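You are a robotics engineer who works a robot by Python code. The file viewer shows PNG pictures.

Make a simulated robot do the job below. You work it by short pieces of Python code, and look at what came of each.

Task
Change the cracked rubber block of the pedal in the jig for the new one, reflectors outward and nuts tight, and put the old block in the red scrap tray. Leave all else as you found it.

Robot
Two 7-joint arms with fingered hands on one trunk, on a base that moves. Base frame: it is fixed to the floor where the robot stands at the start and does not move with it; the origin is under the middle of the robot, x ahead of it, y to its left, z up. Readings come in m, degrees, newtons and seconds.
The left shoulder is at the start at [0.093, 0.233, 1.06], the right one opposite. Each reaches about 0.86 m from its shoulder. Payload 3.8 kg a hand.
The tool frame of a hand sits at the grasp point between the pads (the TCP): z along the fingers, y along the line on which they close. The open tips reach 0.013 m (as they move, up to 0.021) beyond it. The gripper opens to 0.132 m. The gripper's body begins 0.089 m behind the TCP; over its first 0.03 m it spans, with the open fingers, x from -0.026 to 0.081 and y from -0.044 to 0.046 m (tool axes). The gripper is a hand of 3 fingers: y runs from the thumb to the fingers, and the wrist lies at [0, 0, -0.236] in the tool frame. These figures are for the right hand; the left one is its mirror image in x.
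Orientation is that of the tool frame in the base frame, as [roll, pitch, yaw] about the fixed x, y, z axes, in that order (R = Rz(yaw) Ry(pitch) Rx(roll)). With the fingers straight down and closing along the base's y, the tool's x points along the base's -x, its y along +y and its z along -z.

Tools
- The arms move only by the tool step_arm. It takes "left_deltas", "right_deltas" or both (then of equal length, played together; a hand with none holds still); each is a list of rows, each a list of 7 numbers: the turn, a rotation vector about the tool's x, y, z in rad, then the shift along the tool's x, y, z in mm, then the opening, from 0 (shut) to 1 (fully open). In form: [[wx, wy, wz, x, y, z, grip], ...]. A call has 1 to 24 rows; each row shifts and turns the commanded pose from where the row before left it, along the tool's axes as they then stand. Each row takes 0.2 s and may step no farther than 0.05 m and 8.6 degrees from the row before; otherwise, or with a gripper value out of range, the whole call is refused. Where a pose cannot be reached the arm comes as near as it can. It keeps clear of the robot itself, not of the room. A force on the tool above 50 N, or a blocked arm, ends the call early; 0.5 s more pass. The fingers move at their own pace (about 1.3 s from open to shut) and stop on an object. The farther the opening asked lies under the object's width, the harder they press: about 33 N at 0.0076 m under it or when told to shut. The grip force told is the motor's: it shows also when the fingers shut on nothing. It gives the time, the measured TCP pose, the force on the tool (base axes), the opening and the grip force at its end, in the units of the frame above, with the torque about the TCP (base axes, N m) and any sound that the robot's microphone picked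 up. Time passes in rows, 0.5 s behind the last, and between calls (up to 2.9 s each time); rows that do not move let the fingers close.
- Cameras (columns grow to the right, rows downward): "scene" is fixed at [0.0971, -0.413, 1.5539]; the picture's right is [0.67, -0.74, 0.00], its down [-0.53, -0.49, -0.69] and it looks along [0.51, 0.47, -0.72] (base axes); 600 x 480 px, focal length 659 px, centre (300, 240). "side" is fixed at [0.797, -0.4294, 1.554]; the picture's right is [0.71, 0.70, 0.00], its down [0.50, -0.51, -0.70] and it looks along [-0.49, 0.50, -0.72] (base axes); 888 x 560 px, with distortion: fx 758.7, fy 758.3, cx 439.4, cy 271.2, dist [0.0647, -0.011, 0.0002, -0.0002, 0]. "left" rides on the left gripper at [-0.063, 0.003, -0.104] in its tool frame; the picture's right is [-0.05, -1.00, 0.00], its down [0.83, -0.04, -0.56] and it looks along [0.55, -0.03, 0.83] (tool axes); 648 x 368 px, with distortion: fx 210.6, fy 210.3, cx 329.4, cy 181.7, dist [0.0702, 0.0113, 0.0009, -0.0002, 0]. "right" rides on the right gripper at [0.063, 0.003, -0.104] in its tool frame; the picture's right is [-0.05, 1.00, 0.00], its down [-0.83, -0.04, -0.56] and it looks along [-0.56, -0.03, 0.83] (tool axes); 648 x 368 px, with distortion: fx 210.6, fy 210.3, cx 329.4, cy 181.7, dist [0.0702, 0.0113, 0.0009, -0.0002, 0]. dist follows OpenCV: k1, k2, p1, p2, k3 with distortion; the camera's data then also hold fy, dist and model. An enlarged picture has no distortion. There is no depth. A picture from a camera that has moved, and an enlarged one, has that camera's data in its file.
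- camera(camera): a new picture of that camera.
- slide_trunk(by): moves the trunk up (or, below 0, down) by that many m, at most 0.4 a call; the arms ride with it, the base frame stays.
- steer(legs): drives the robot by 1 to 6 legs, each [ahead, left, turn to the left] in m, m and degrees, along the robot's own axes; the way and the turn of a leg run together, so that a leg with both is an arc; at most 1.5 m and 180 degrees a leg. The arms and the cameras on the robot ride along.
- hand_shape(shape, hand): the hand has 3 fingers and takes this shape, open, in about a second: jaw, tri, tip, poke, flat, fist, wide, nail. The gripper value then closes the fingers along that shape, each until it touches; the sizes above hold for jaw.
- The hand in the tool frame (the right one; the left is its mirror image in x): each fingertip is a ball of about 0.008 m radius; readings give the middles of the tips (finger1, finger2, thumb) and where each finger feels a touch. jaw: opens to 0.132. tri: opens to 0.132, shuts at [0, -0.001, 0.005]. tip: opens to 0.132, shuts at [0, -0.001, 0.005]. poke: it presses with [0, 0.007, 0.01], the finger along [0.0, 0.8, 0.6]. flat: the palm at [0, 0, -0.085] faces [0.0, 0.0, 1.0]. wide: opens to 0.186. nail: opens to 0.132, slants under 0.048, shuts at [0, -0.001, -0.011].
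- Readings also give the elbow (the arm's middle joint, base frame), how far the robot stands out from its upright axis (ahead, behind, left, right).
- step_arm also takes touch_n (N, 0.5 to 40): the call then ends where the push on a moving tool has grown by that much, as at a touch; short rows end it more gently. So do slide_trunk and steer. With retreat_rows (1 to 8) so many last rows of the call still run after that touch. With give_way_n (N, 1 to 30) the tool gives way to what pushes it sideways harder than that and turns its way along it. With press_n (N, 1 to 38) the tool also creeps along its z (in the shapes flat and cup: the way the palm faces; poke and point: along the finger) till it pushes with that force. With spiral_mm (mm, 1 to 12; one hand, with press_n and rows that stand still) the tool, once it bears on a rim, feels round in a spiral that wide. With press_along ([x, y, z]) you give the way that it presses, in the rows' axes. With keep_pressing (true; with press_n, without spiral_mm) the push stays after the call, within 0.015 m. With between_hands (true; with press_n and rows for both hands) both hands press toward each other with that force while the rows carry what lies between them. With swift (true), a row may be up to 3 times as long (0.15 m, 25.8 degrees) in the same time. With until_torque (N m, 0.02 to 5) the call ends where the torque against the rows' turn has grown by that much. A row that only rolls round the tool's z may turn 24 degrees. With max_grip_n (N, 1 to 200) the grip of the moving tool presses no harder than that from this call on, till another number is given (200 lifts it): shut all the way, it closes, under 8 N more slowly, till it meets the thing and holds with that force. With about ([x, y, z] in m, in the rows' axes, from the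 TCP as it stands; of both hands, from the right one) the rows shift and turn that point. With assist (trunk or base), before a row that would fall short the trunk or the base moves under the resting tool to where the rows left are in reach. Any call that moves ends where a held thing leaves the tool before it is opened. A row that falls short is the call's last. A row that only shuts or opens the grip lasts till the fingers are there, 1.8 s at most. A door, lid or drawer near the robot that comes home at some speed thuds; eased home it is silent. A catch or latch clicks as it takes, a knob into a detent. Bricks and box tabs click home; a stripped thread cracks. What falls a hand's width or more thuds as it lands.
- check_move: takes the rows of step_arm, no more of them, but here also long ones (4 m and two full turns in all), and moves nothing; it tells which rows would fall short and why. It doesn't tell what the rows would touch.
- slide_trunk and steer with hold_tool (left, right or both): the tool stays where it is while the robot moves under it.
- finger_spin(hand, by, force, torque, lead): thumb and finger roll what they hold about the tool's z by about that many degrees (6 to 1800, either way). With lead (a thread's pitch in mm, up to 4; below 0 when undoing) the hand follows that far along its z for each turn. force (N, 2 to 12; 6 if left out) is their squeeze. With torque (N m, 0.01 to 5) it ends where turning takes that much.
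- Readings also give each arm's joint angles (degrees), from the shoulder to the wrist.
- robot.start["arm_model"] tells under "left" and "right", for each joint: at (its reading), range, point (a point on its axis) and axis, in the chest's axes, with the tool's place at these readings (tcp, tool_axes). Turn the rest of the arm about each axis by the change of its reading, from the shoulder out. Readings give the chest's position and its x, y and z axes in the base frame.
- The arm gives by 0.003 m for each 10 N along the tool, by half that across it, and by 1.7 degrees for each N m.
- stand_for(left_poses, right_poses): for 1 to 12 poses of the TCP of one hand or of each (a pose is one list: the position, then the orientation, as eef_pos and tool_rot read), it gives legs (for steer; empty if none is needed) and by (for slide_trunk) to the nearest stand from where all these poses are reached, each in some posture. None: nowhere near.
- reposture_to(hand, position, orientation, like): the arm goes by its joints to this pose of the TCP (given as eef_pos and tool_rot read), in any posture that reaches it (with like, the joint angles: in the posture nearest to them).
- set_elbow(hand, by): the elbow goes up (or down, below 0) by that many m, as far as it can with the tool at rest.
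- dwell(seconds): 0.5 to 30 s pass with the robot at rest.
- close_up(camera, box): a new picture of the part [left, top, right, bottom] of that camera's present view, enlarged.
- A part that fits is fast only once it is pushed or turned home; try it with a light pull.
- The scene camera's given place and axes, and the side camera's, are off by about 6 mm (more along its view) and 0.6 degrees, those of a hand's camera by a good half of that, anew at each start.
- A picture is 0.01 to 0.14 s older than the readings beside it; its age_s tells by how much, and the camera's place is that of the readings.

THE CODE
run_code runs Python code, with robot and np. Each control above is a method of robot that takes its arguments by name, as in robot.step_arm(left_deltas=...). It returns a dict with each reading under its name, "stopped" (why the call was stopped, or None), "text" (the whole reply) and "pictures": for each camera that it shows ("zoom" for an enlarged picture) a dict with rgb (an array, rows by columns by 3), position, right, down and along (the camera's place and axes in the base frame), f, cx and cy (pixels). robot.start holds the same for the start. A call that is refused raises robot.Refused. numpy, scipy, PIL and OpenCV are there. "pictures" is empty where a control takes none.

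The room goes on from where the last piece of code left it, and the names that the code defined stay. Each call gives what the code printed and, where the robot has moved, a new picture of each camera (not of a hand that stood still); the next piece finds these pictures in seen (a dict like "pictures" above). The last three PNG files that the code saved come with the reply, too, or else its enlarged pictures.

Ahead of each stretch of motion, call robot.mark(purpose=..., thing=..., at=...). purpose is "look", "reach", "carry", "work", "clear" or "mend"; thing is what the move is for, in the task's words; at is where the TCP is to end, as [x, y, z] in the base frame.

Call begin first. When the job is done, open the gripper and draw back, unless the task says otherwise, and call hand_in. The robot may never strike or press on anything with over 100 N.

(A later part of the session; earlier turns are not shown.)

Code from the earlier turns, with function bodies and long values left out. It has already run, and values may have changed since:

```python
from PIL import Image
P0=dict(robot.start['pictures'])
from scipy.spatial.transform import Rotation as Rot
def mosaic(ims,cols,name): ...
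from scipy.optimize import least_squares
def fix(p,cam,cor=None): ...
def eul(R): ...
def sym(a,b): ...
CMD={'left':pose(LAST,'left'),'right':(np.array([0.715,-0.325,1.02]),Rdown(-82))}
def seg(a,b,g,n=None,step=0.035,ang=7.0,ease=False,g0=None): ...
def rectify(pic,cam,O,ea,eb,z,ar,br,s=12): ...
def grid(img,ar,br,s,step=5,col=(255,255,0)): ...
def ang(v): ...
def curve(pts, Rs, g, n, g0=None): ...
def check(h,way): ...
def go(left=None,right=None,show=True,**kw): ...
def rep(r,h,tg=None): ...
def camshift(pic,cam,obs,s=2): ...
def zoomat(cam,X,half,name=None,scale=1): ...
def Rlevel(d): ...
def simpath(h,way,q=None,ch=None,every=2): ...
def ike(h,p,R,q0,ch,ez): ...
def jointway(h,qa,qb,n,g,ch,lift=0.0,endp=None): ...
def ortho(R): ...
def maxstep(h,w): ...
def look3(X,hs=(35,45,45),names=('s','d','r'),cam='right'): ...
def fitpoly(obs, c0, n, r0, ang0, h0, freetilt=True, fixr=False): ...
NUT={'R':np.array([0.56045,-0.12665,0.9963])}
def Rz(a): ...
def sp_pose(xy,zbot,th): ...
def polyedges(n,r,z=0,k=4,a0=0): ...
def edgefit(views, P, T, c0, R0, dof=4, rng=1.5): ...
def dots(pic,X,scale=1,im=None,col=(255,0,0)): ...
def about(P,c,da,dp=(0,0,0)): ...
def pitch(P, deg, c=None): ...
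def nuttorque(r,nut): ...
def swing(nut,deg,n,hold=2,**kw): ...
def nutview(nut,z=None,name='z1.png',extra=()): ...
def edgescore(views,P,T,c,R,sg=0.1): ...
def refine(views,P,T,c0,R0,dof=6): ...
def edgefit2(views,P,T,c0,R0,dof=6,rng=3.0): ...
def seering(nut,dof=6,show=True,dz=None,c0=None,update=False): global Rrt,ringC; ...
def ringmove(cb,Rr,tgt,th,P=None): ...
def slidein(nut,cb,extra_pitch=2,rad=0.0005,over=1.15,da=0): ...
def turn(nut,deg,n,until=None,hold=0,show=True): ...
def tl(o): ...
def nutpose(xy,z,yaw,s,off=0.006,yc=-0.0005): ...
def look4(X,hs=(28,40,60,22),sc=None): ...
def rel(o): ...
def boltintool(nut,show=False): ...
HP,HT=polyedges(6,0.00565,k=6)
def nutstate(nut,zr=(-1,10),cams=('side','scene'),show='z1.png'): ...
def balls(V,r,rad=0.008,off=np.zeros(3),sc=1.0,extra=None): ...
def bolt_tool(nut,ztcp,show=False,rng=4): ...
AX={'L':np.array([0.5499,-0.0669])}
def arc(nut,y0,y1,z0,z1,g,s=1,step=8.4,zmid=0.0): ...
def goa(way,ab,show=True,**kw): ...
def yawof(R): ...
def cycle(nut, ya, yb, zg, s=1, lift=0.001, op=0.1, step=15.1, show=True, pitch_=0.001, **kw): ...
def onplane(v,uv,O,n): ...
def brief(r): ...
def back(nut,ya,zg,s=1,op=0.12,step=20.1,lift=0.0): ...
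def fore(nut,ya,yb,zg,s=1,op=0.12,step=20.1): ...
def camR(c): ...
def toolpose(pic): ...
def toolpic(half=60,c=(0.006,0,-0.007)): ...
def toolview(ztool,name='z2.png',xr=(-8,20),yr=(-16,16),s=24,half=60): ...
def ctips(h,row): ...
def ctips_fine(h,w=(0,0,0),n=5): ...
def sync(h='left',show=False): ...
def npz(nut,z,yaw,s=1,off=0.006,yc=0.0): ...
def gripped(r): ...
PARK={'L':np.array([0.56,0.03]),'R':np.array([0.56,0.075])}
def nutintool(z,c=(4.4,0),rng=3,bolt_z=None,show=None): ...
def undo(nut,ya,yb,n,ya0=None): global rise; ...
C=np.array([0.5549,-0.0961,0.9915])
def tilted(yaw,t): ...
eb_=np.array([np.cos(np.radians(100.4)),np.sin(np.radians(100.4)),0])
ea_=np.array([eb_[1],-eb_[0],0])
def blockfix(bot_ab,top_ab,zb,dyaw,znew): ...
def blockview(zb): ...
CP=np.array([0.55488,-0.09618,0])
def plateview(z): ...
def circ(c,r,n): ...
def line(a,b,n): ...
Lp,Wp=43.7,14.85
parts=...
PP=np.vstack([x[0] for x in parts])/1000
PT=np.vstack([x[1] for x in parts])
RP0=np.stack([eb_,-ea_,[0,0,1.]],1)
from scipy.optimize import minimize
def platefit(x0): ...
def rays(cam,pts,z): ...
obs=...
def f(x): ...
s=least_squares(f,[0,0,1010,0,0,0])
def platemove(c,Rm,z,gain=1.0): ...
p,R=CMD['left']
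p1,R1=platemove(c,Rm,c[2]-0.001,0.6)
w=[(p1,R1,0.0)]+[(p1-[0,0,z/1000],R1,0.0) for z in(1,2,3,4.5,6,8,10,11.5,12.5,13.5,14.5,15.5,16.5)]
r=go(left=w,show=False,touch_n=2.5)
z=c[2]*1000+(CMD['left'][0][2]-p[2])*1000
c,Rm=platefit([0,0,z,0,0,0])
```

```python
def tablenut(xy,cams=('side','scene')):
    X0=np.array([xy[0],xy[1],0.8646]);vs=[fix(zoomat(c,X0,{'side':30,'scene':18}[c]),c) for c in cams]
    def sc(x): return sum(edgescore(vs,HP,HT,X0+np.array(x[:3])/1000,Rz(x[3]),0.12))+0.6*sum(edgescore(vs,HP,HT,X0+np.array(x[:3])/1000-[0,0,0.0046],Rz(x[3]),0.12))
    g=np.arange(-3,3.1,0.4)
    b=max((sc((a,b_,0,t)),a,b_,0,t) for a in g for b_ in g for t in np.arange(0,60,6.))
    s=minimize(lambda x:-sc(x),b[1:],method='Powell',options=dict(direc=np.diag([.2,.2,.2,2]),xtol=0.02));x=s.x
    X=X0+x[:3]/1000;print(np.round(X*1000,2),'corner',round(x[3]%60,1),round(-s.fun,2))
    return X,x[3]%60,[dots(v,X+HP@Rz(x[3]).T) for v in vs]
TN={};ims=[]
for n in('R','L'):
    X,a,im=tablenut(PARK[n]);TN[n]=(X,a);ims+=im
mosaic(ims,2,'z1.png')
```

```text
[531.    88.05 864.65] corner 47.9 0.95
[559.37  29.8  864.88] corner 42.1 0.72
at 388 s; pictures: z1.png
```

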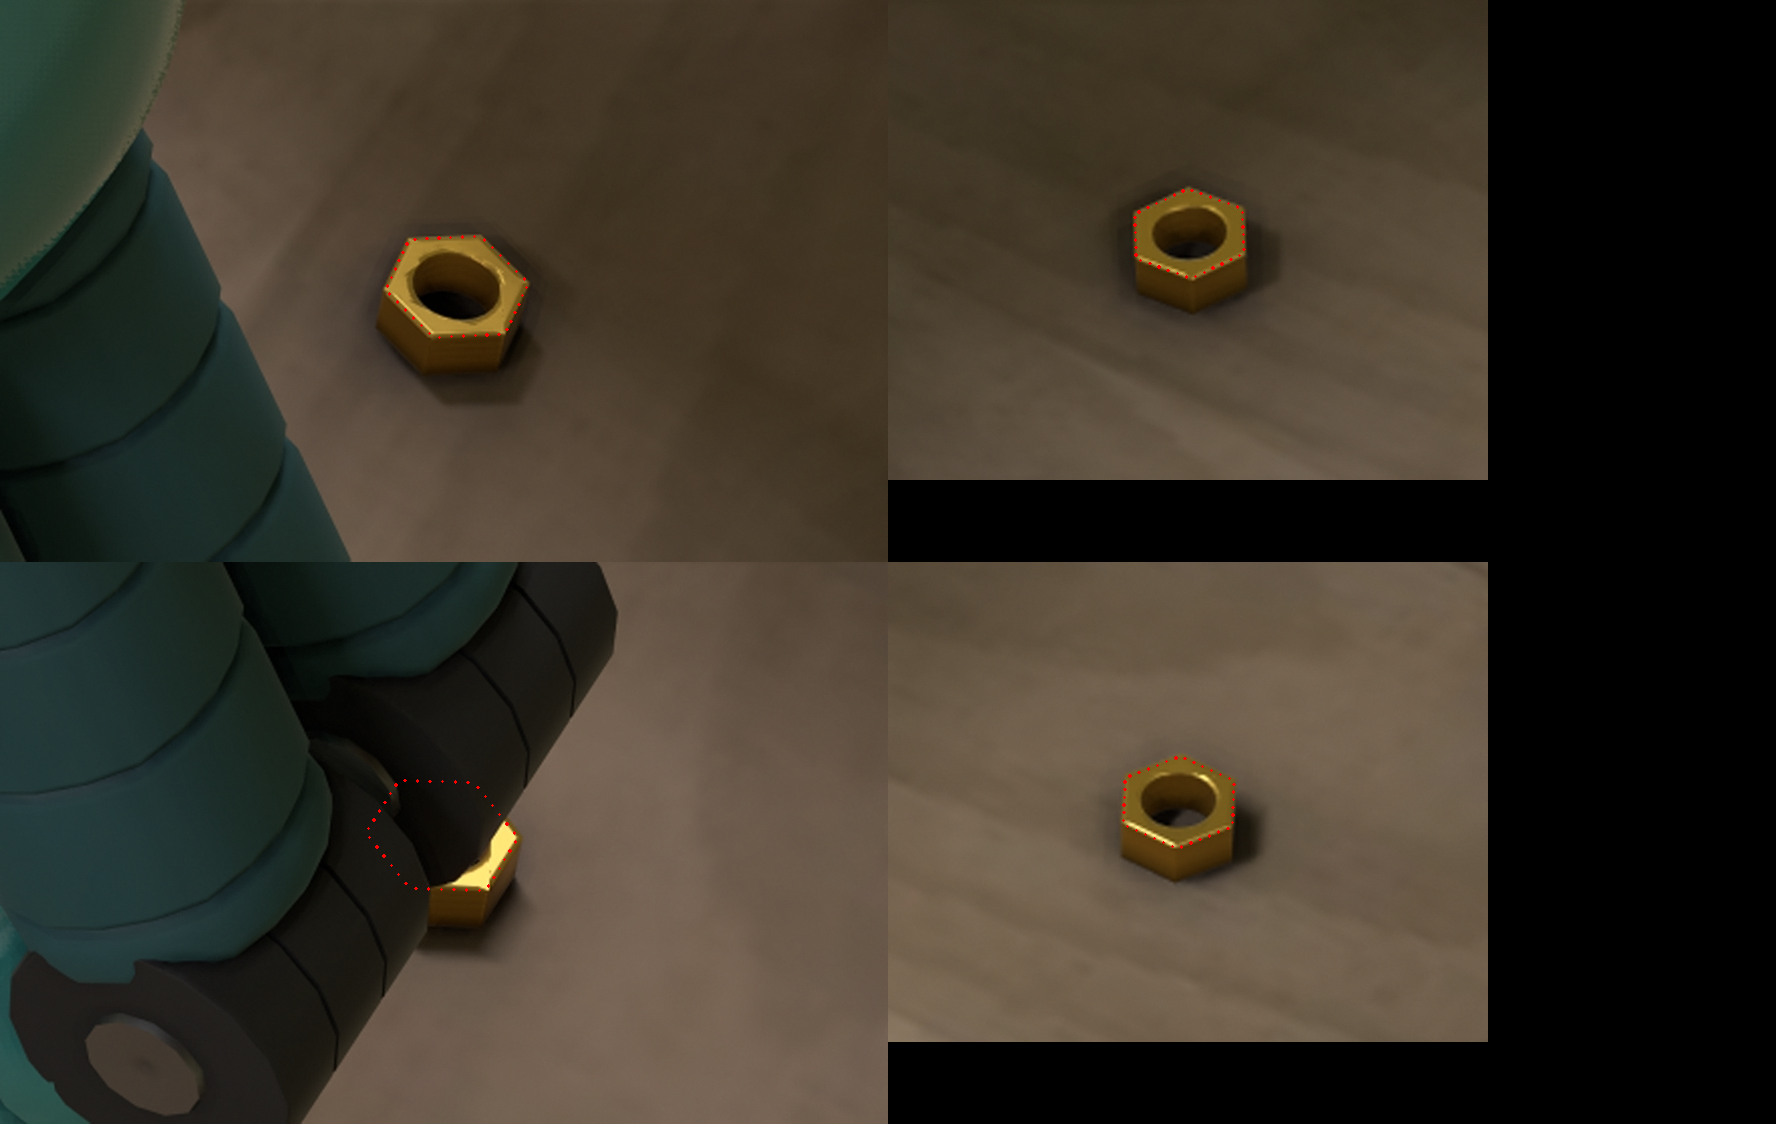

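```python
p,R=CMD['left']
pe,Re=nutpose(TN['R'][0][:2],0.865,104,1,0.006,0)
robot.mark(purpose='reach',thing='right nut',at=[float(pe[0]),float(pe[1]),0.8585])
w=[(p,R,0.27),(p+[0,0,0.006],R,0.27),(p+[0,0,0.018],R,0.27)]
p2=p+[0,0,0.018]
w+=curve([p2,p2+[0,0.01,0.035],np.array([0.545,0.02,1.05]),np.array([pe[0],pe[1]+0.01,0.99]),pe+[0,0,0.05],pe],(R,Re),0.11,13,g0=0.27)
print(np.round([x[0] for x in w],3).tolist());print(check('left',w))
r=go(left=w,show=False);brief(r);sync(show=True)
o,im=nutintool(-(0.8647-CMD['left'][0][2])*1000,rng=4);print(o);im.save('z2.png')
c,Rm=platefit([0,0,991.5,0,0,0])
X=np.array([0.555,-0.096,0.97])
mosaic([Image.fromarray(zoomat(c_,X,h)['rgb']) for c_,h in(('side',90),('scene',55))],2,'z1.png')
```

```text
[[0.556, -0.097, 0.987], [0.556, -0.097, 0.993], [0.556, -0.097, 1.005], [0.555, -0.088, 1.016], [0.553, -0.071, 1.024], [0.551, -0.049, 1.028], [0.548, -0.024, 1.026], [0.545, 0.0, 1.02], [0.542, 0.023, 1.008], [0.539, 0.043, 0.993], [0.537, 0.059, 0.975], [0.535, 0.071, 0.954], [0.534, 0.078, 0.931], [0.533, 0.082, 0.908], [0.533, 0.082, 0.886], [0.532, 0.082, 0.865]]
every row is in reach
left fingertips at the last pose, as now bent (base frame): [[0.553, 0.074, 0.874], [0.547, 0.098, 0.875], [0.511, 0.076, 0.875]]
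t 392.3 None z 0.865 err [-0.4 -2.2 -0.5] F [0.0, 0.2, 0.4] M [-0.01, 0.02, 0.02] w 0.0184 touch [] []
  sync left cmd drift [ 0.  -0.6 -0.8] reading-cmd [-0.4 -1.6  0.3]
[6.2, 0.7, -3.0, 0.41]
plate b,-a,z [  0.54  -0.48 991.58] rot(roll about long axis,pitch,yaw) [ 0.17 -0.25  0.18] -0.6220001070107488
at 392 s; pictures: scene, left, side, z2.png, z1.png
```

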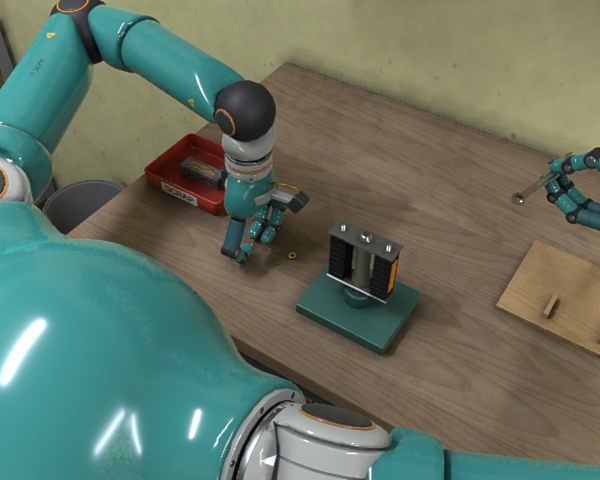

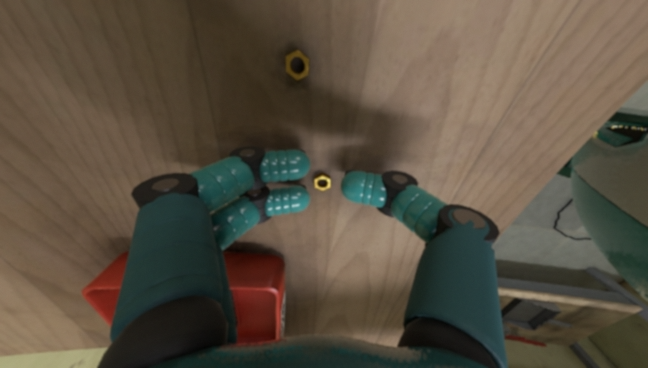

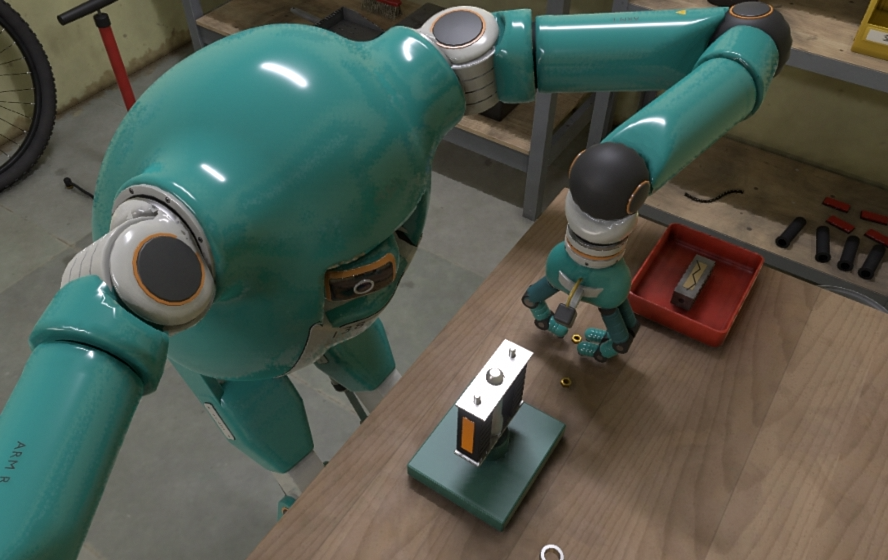

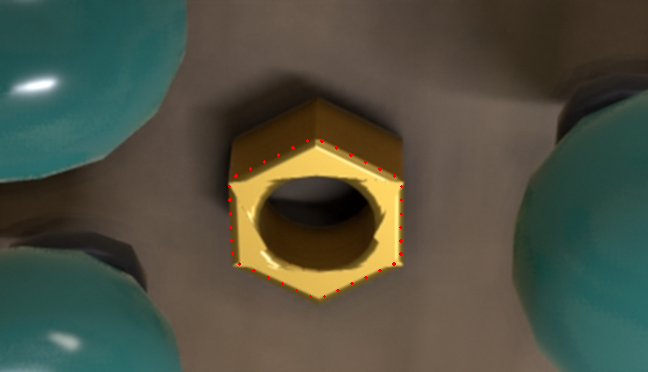

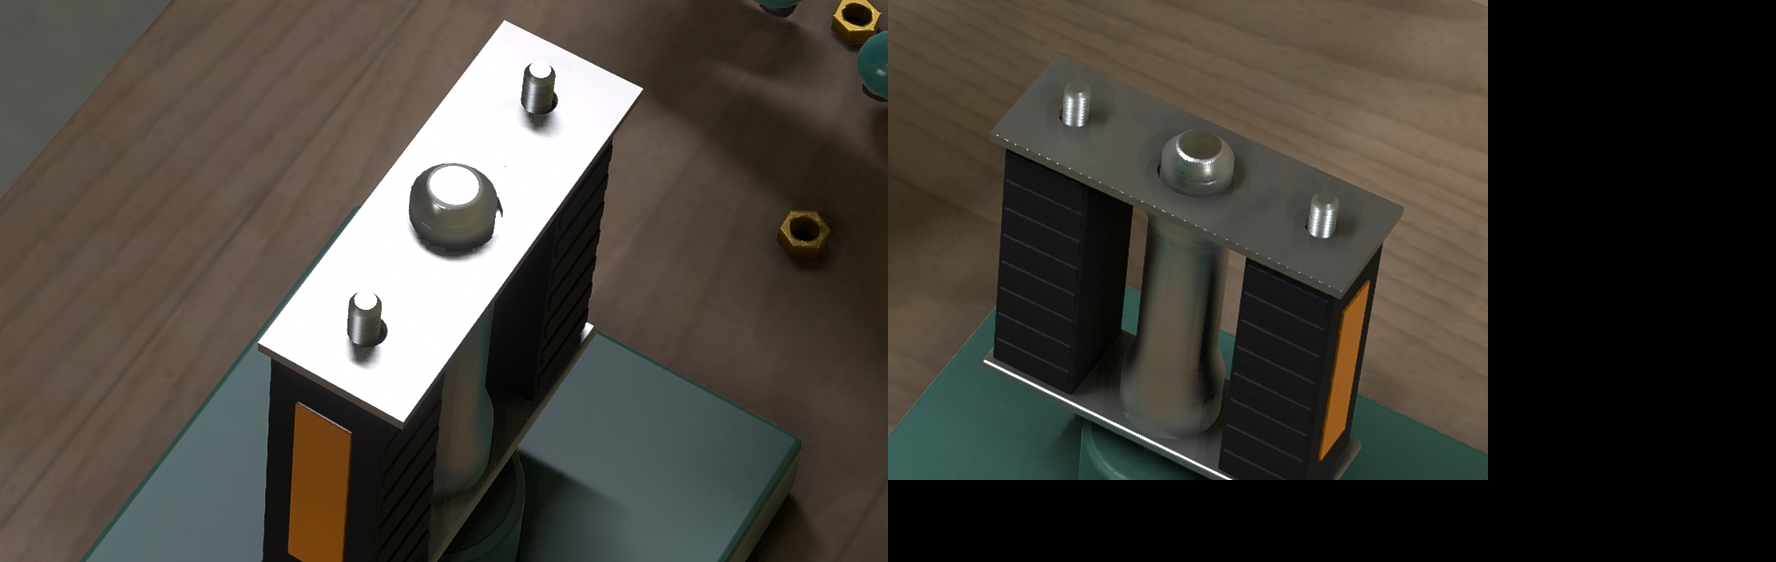

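```python
p,R=CMD['left'];p1=p+R@np.array([0.0011,0.0007,0])
w=[(np.array([p1[0],p1[1],z]),R,0.09) for z in(0.861,0.8593,0.858,0.857,0.856,0.855,0.854)]
r=go(left=w,touch_n=1.5,show=False);brief(r);sync(show=True)
o,im=nutintool(-7.6,rng=4);print(o);im.save('z2.png')
```

```text
t 394.1 stopped in row 6 (left hand): the force on the tool changed by as much as was asked; the commanded pose now lies on the row's line, as far along as the tool got z 0.855 err [-0.3 -0.6  0. ] F [0.0, 0.5, 0.4] M [0.01, -0.06, -0.01] w 0.0117 touch [None, (12.1, 13.8, -2.8), None] []
  sync left cmd drift [ 0.  -0.1  1.5] reading-cmd [-0.3 -0.6 -1.5]
[4.2, -2.3, -4.0, 0.42]
at 394 s; pictures: scene, left, side, z2.png
```

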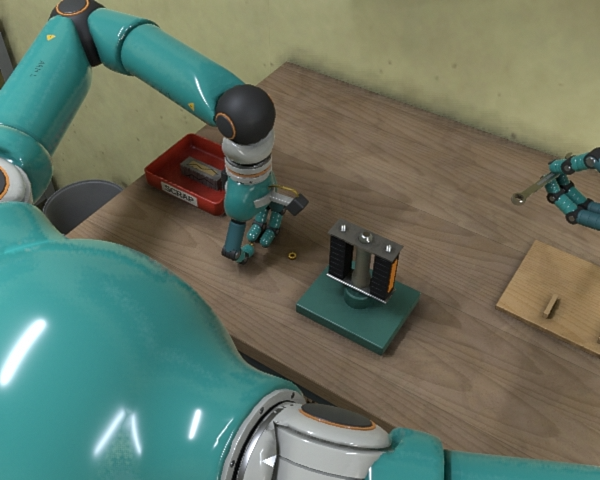

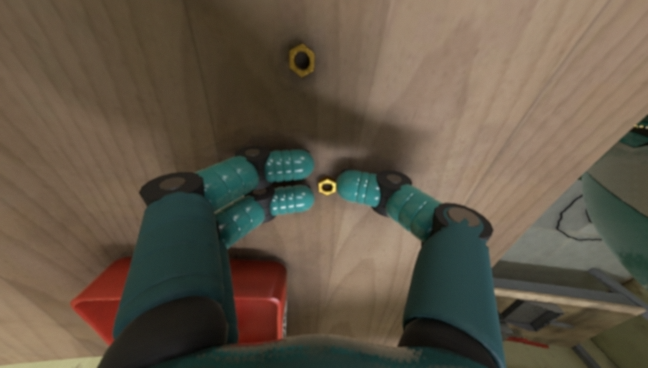

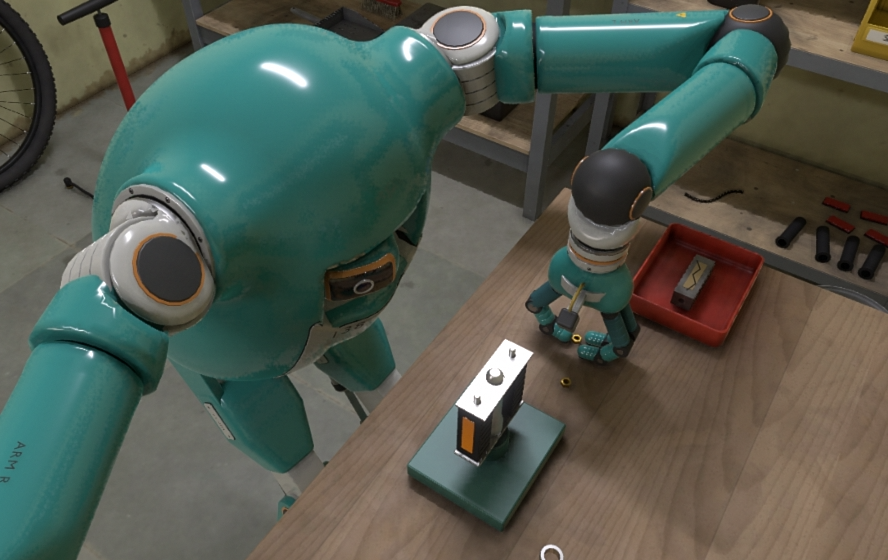

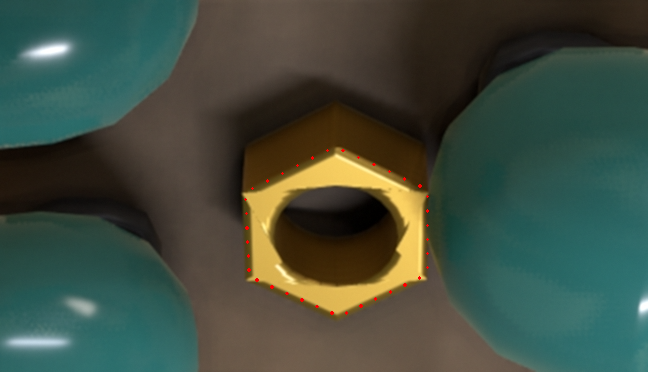

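```python
p,R=CMD['left'];p1=p+R@np.array([-0.0001,-0.0016,-0.0012])
robot.mark(purpose='carry',thing='right nut',at=[float(x) for x in npz('R',0.993,149)[0]])
r=go(left=[(p1,R,0.08),(p1,R,0.0)],show=False,max_grip_n=8);brief(r);sync(show=True)
a=toolview(-6.7,None,s=20)
if gripped(r):
    p1=CMD['left'][0]
    r=go(left=[(p1+[0,0,z],R,0.0) for z in(0.003,0.010)],show=False);brief(r)
b=toolview(-6.7,None,s=20);mosaic([a,b],2,'z2.png')
X=TN['R'][0]+[0,0,0.01]
mosaic([Image.fromarray(zoomat(c_,X,h)['rgb']) for c_,h in(('side',30),('scene',20))],2,'z1.png')
```

```text
t 395.2 None z 0.8577 err [ 1.3 -0.6  0.7] F [-0.8, -0.4, -0.3] M [0.03, 0.01, 0.01] w 0.0028 touch [None, (7.6, 4.6, -5.3), (5.4, -5.1, -3.6)] []
  sync left cmd drift [-0.   0.1  0. ] reading-cmd [ 1.3 -0.7  0.7]
t 396.0 None z 0.8677 err [ 1.5 -0.8  0.1] F [0.3, 0.2, 0.2] M [-0.01, 0.0, 0.03] w 0.0011 touch [None, (7.2, 5.0, -3.9), (4.8, -4.7, -3.2)] []
at 396 s; pictures: scene, left, side, z2.png, z1.png
```

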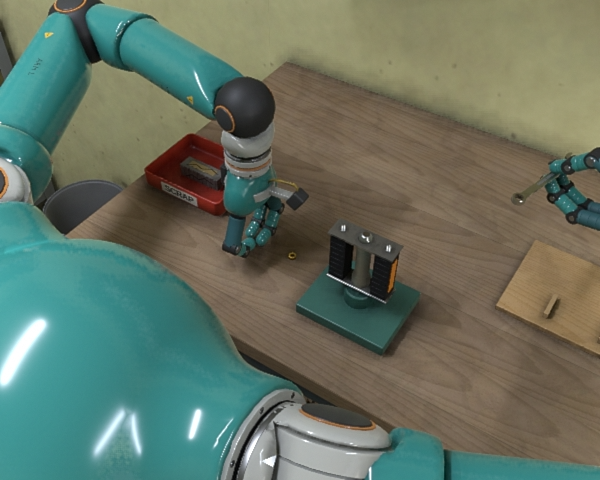

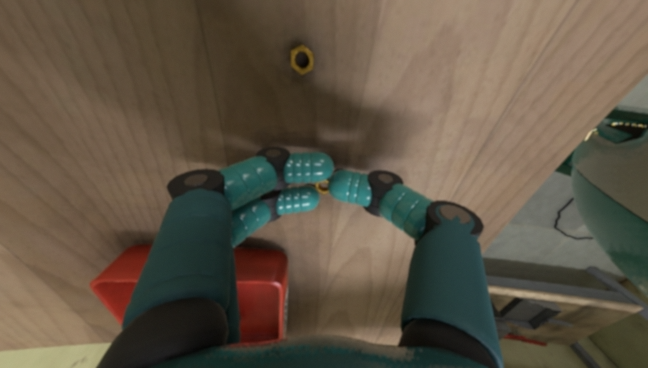

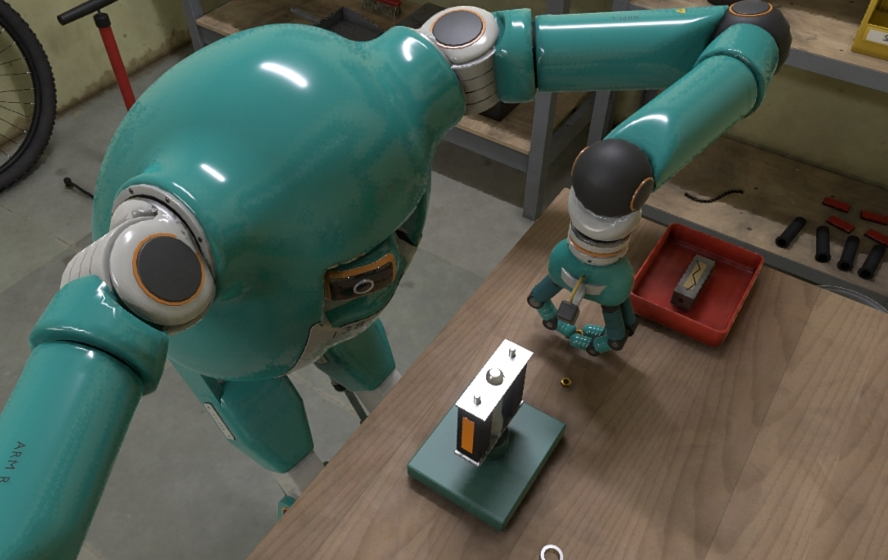

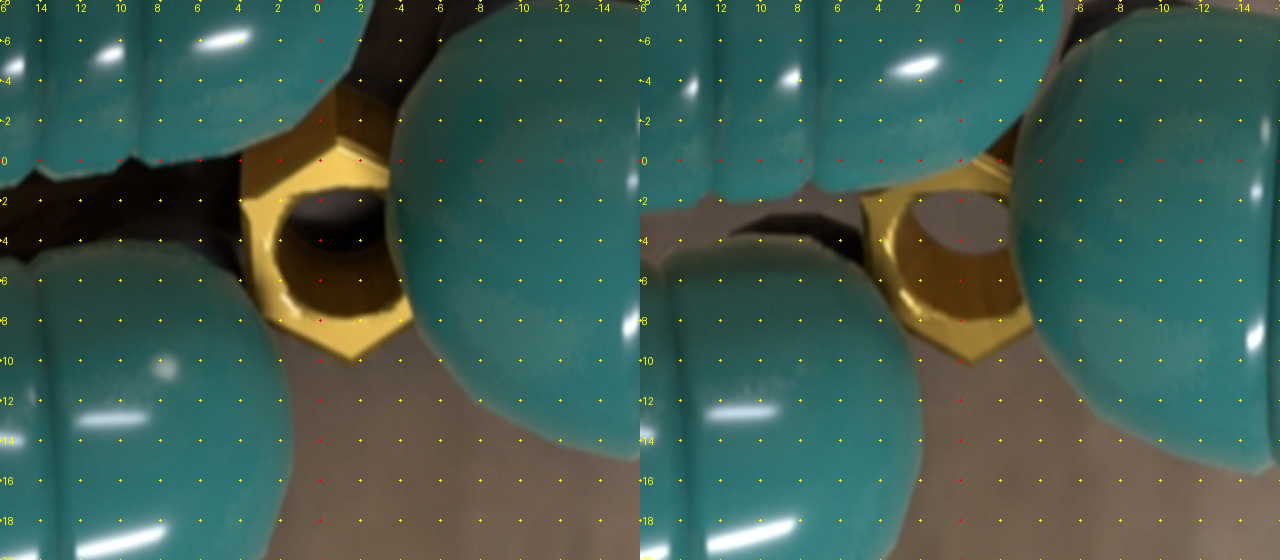

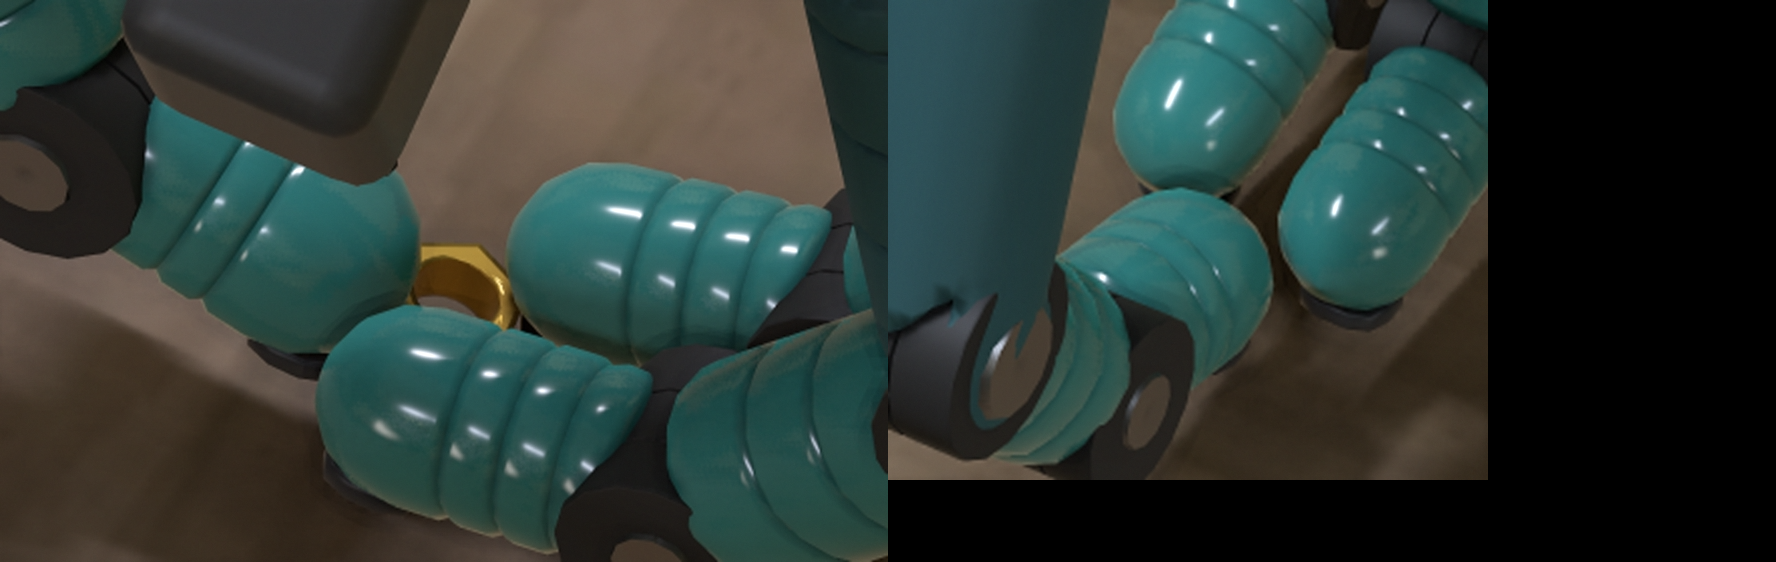

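```python
sync();p,R=CMD['left'];AX['R']=NUT['R'][:2]+np.array([-0.0005,0])
pe,Re=npz('R',1.0025,104)
w=curve([p,p+[0,0,0.09],np.array([p[0],p[1]-0.005,1.05]),pe+[-0.005,0.06,0.045],pe+[0,0,0.02],pe],(R,Re),0.0,15)
print(np.round([x[0] for x in w],3).tolist())
r=go(left=w+[w[-1]],show=False);brief(r);sync(show=True)
def nutlook(nut,z):
    X=np.array([*NUT[nut][:2],z])
    a=grid(rectify(zoomat('side',X,30),'side',X,ea_,eb_,z,(-12,12),(-12,12),24),(-12,12),(-12,12),24)
    b=grid(rectify(zoomat('scene',X,18),'scene',X,ea_,eb_,z,(-12,12),(-12,12),24),(-12,12),(-12,12),24)
    mosaic([a,b,toolview(-6.7,None,s=18)],3,'z2.png')
    v=zoomat('right',X-[0,0,0.006],14);Image.fromarray(v['rgb']).rotate(-90,expand=True).resize((736,1296),Image.LANCZOS).crop((0,248,736,1048)).save('z3.png')
    return v
vr=nutlook('R',1.0092)
```

```text
[[0.531, 0.082, 0.897], [0.532, 0.079, 0.926], [0.533, 0.072, 0.952], [0.535, 0.061, 0.975], [0.537, 0.045, 0.994], [0.54, 0.026, 1.009], [0.543, 0.004, 1.019], [0.547, -0.02, 1.026], [0.55, -0.045, 1.029], [0.553, -0.068, 1.029], [0.556, -0.09, 1.027], [0.559, -0.108, 1.022], [0.56, -0.121, 1.016], [0.561, -0.13, 1.009], [0.561, -0.132, 1.002]]
t 399.4 None z 1.0025 err [ 0.5 -0.3 -0.2] F [-0.7, -0.6, 0.3] M [0.01, 0.01, 0.0] w 0.0002 touch [None, (6.7, 4.8, -3.2), (5.1, -5.6, -3.5)] []
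  sync left cmd drift [0.2 0.8 1.1] reading-cmd [ 0.3 -1.2 -1.3]
at 399 s; pictures: scene, left, side, z2.png, z3.png
```

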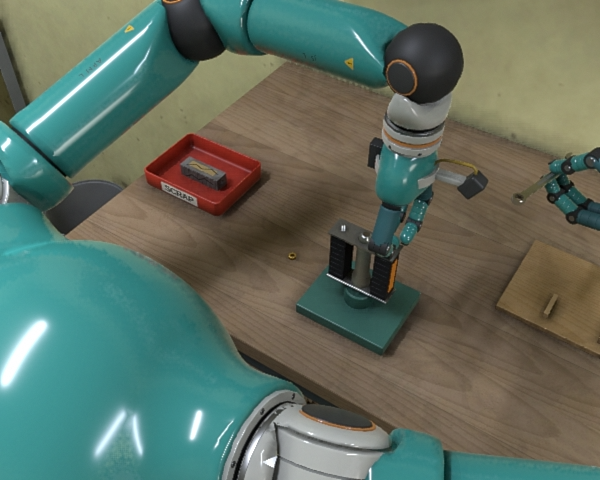

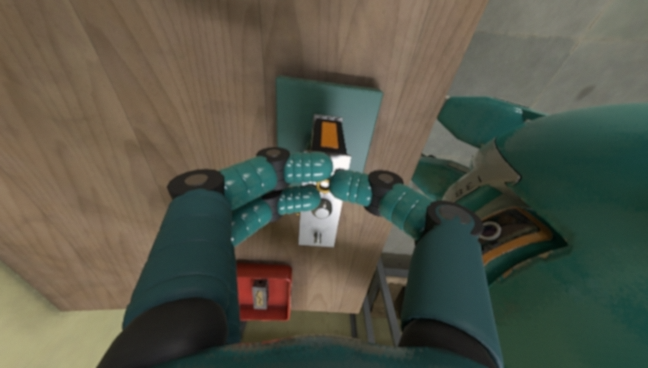

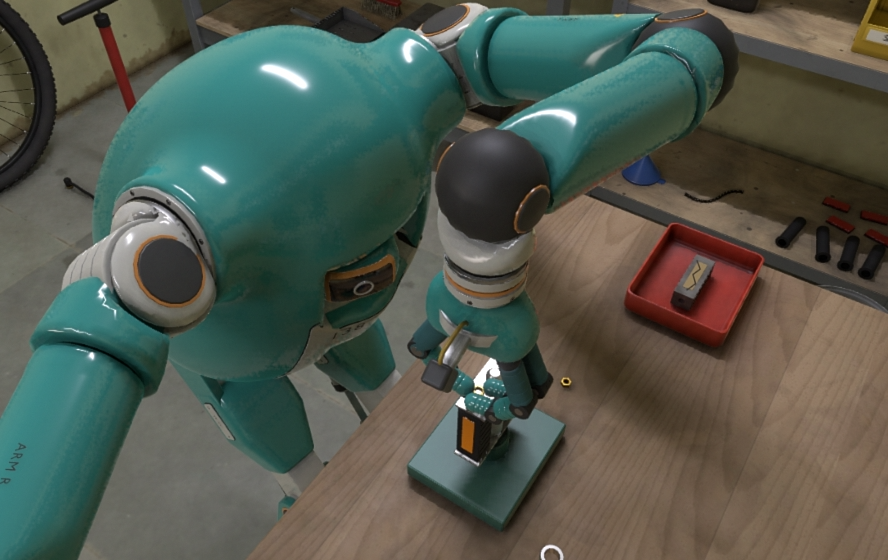

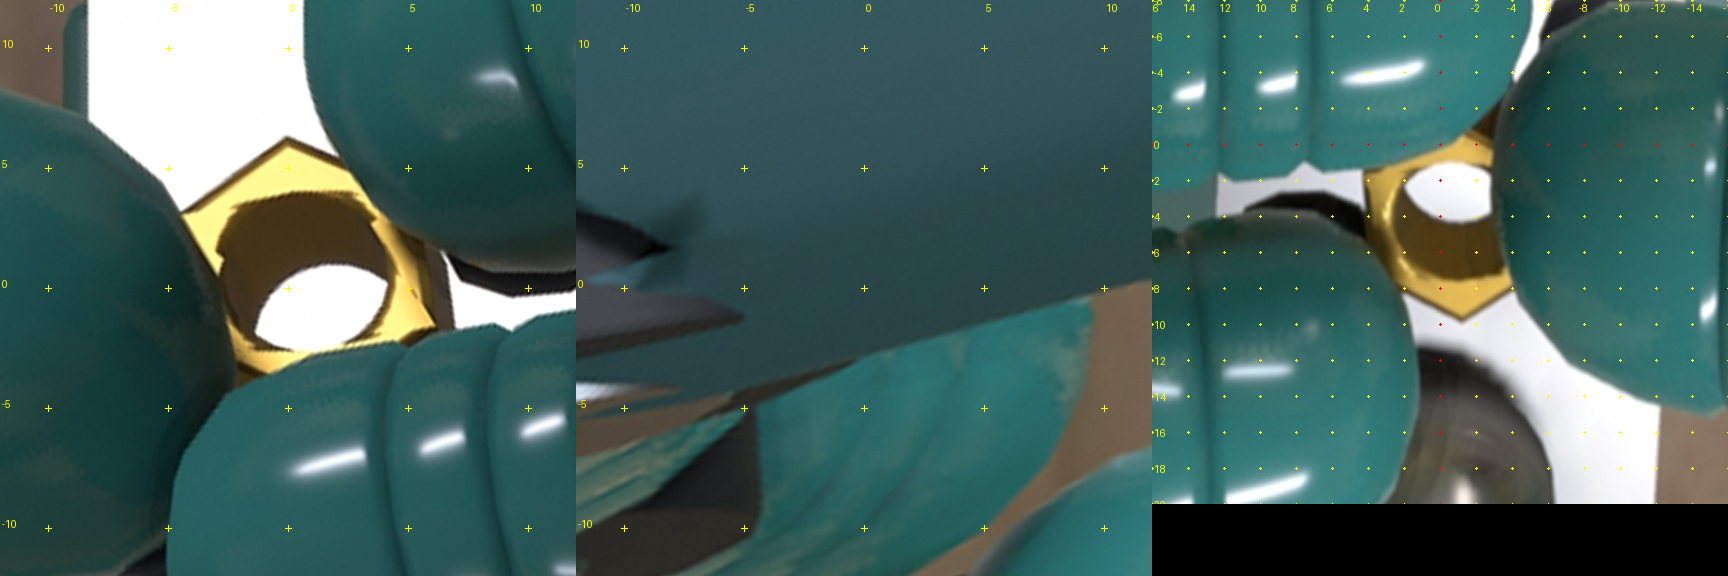

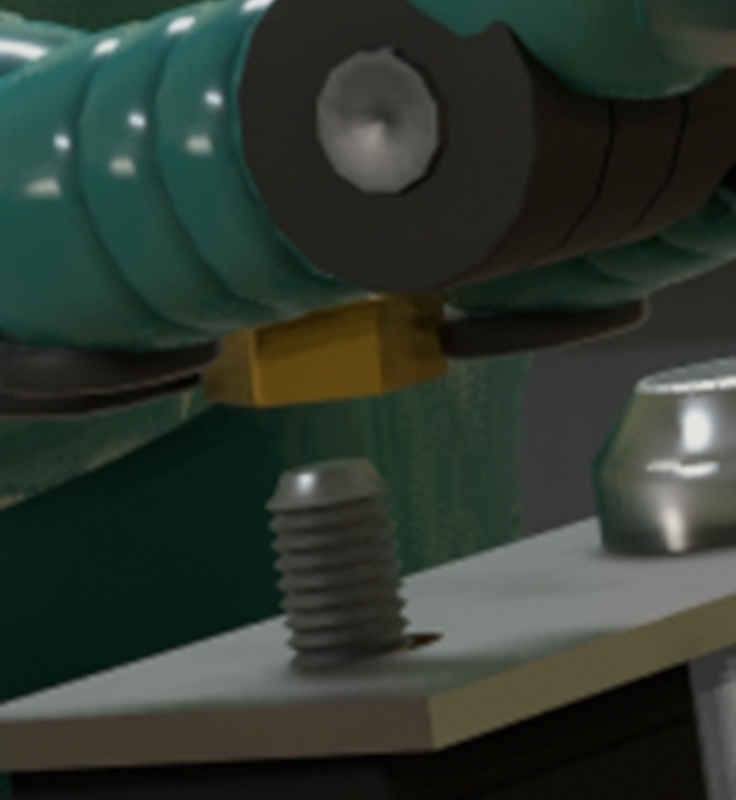

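```python
p,R=CMD['left'];p1=p-0.0005*ea_-0.00015*eb_
w=[(p1-[0,0,z/1000],R,0.0) for z in(1.5,3,4,5,6,7,8,9,10,11,12)]
r=go(left=w,show=False,touch_n=1.5);brief(r);sync(show=True)
zn=1.0095+CMD['left'][0][2]-p[2];print(zn)
vr=nutlook('R',zn)
```

```text
t 401.2 stopped in row 6 (left hand): the force on the tool changed by as much as was asked; the commanded pose now lies on the row's line, as far along as the tool got z 0.9983 err [-0.1  0.1  0. ] F [-1.2, -0.2, 0.2] M [-0.04, -0.07, -0.01] w 0.0002 touch [None, (7.0, 4.6, -3.2), (6.2, -4.6, -2.5)] []
  sync left cmd drift [ 0.  -0.   0.2] reading-cmd [-0.1  0.1 -0.2]
1.0043333333333333
at 401 s; pictures: scene, left, side, z2.png, z3.png
```

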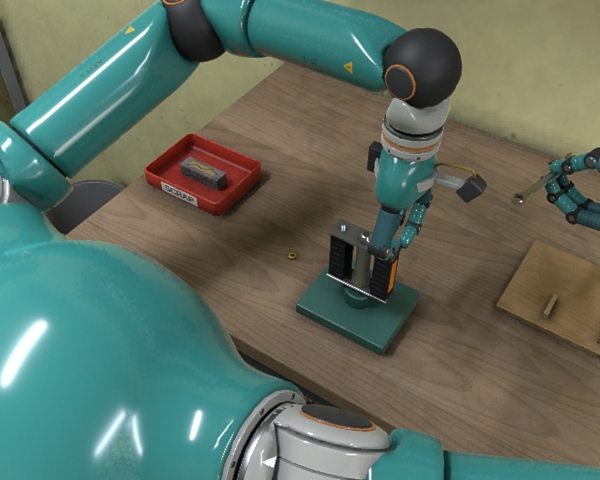

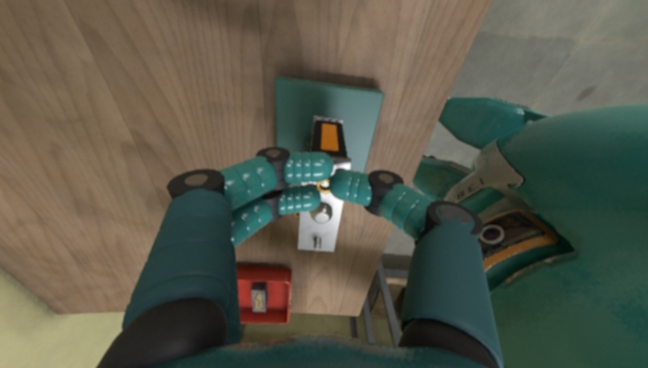

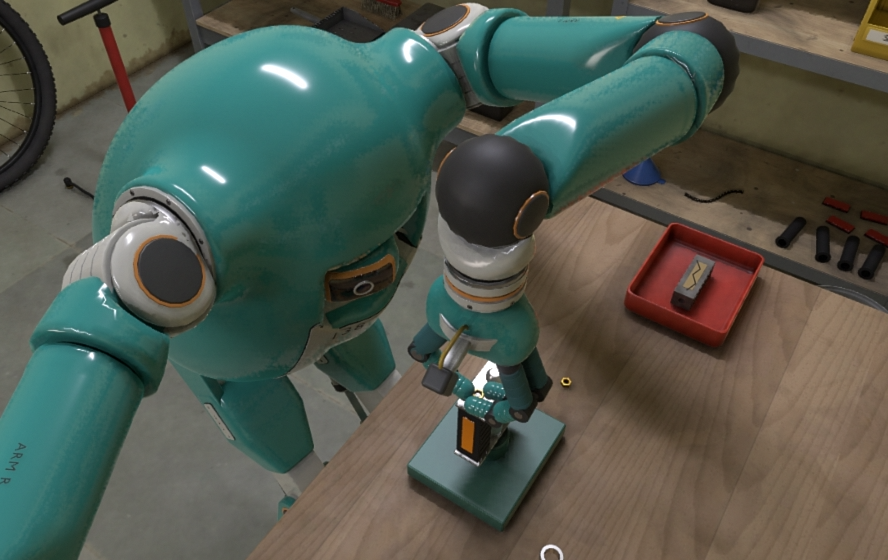

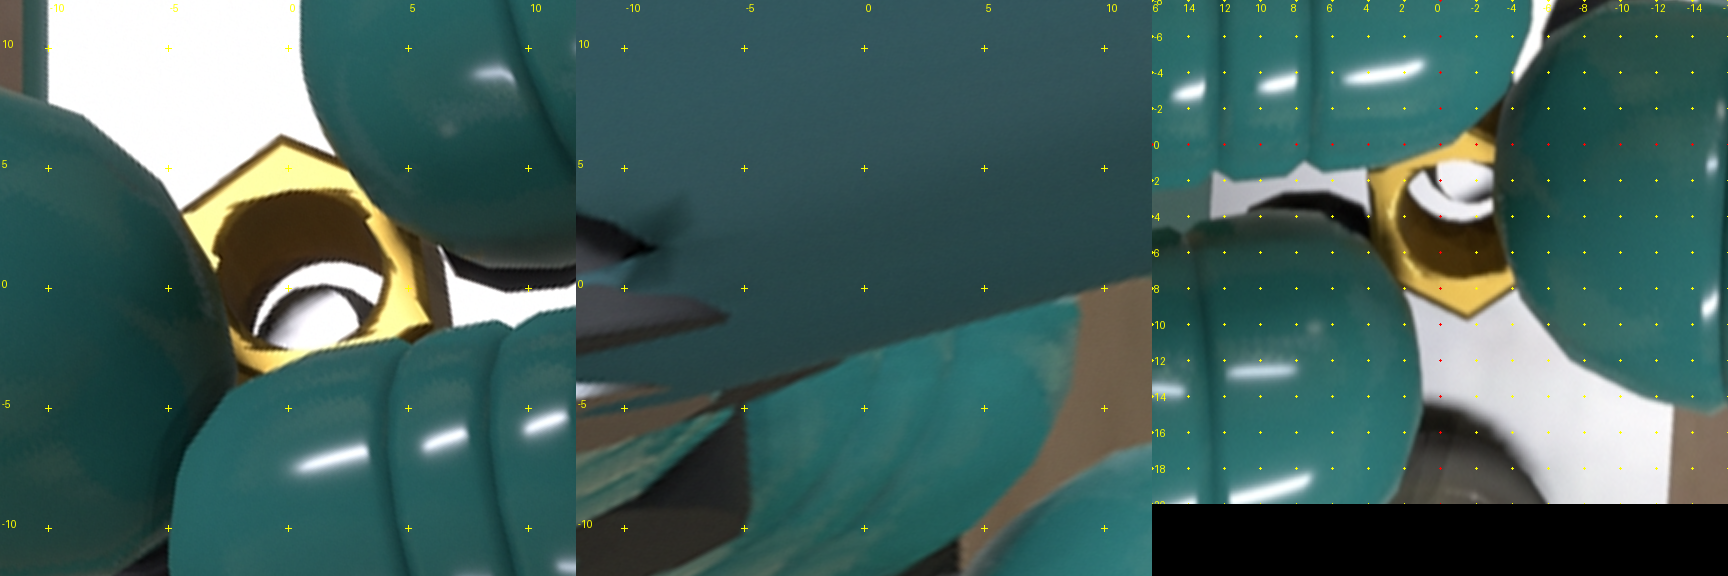

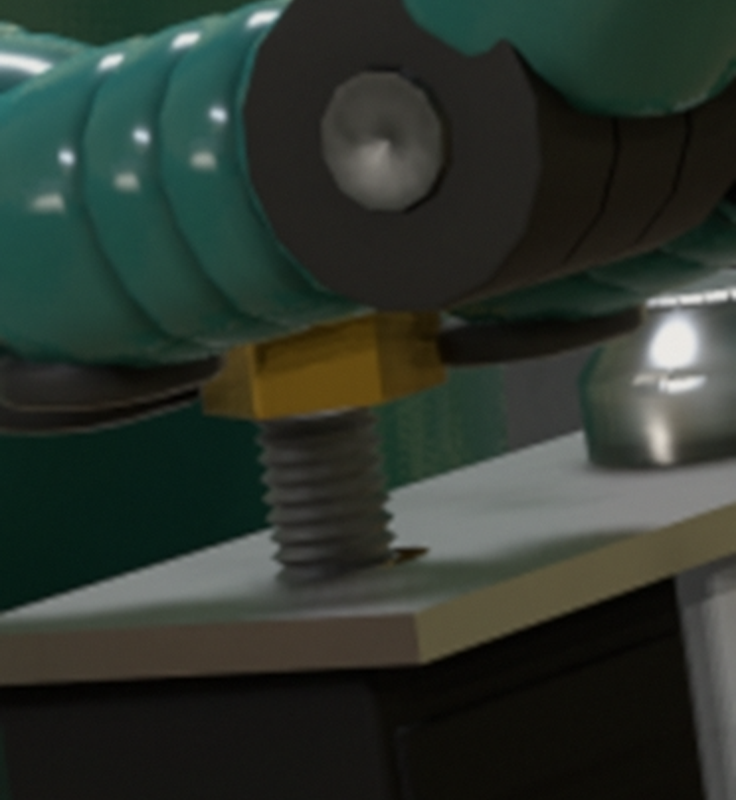

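```python
p,R=CMD['left'];p1=p-0.0004*ea_-0.0005*eb_
w=[(p1,R,0.0)]+[(p1-[0,0,z/1000],R,0.0) for z in(0.8,1.6,2.4,3.2,4,4.8,5.6,6.4,7.2)]
r=go(left=w,show=False,touch_n=2.5);brief(r);sync(show=True)
zn=zn+0.0004+CMD['left'][0][2]-p[2];print(zn)
vr=nutlook('R',zn)
```

```text
t 403.6 stopped in row 9 (left hand): the force on the tool changed by as much as was asked; the commanded pose now lies on the row's line, as far along as the tool got z 0.9938 err [-0.6 -0.4  0. ] F [0.3, 0.2, 0.5] M [-0.01, 0.01, -0.01] w 0.0001 touch [None, (6.9, 4.7, -2.9), (4.6, -6.0, -3.1)] []
  sync left cmd drift [ 0.  -0.   0.6] reading-cmd [-0.6 -0.3 -0.6]
1.0006499999999998
at 404 s; pictures: scene, left, side, z2.png, z3.png
```

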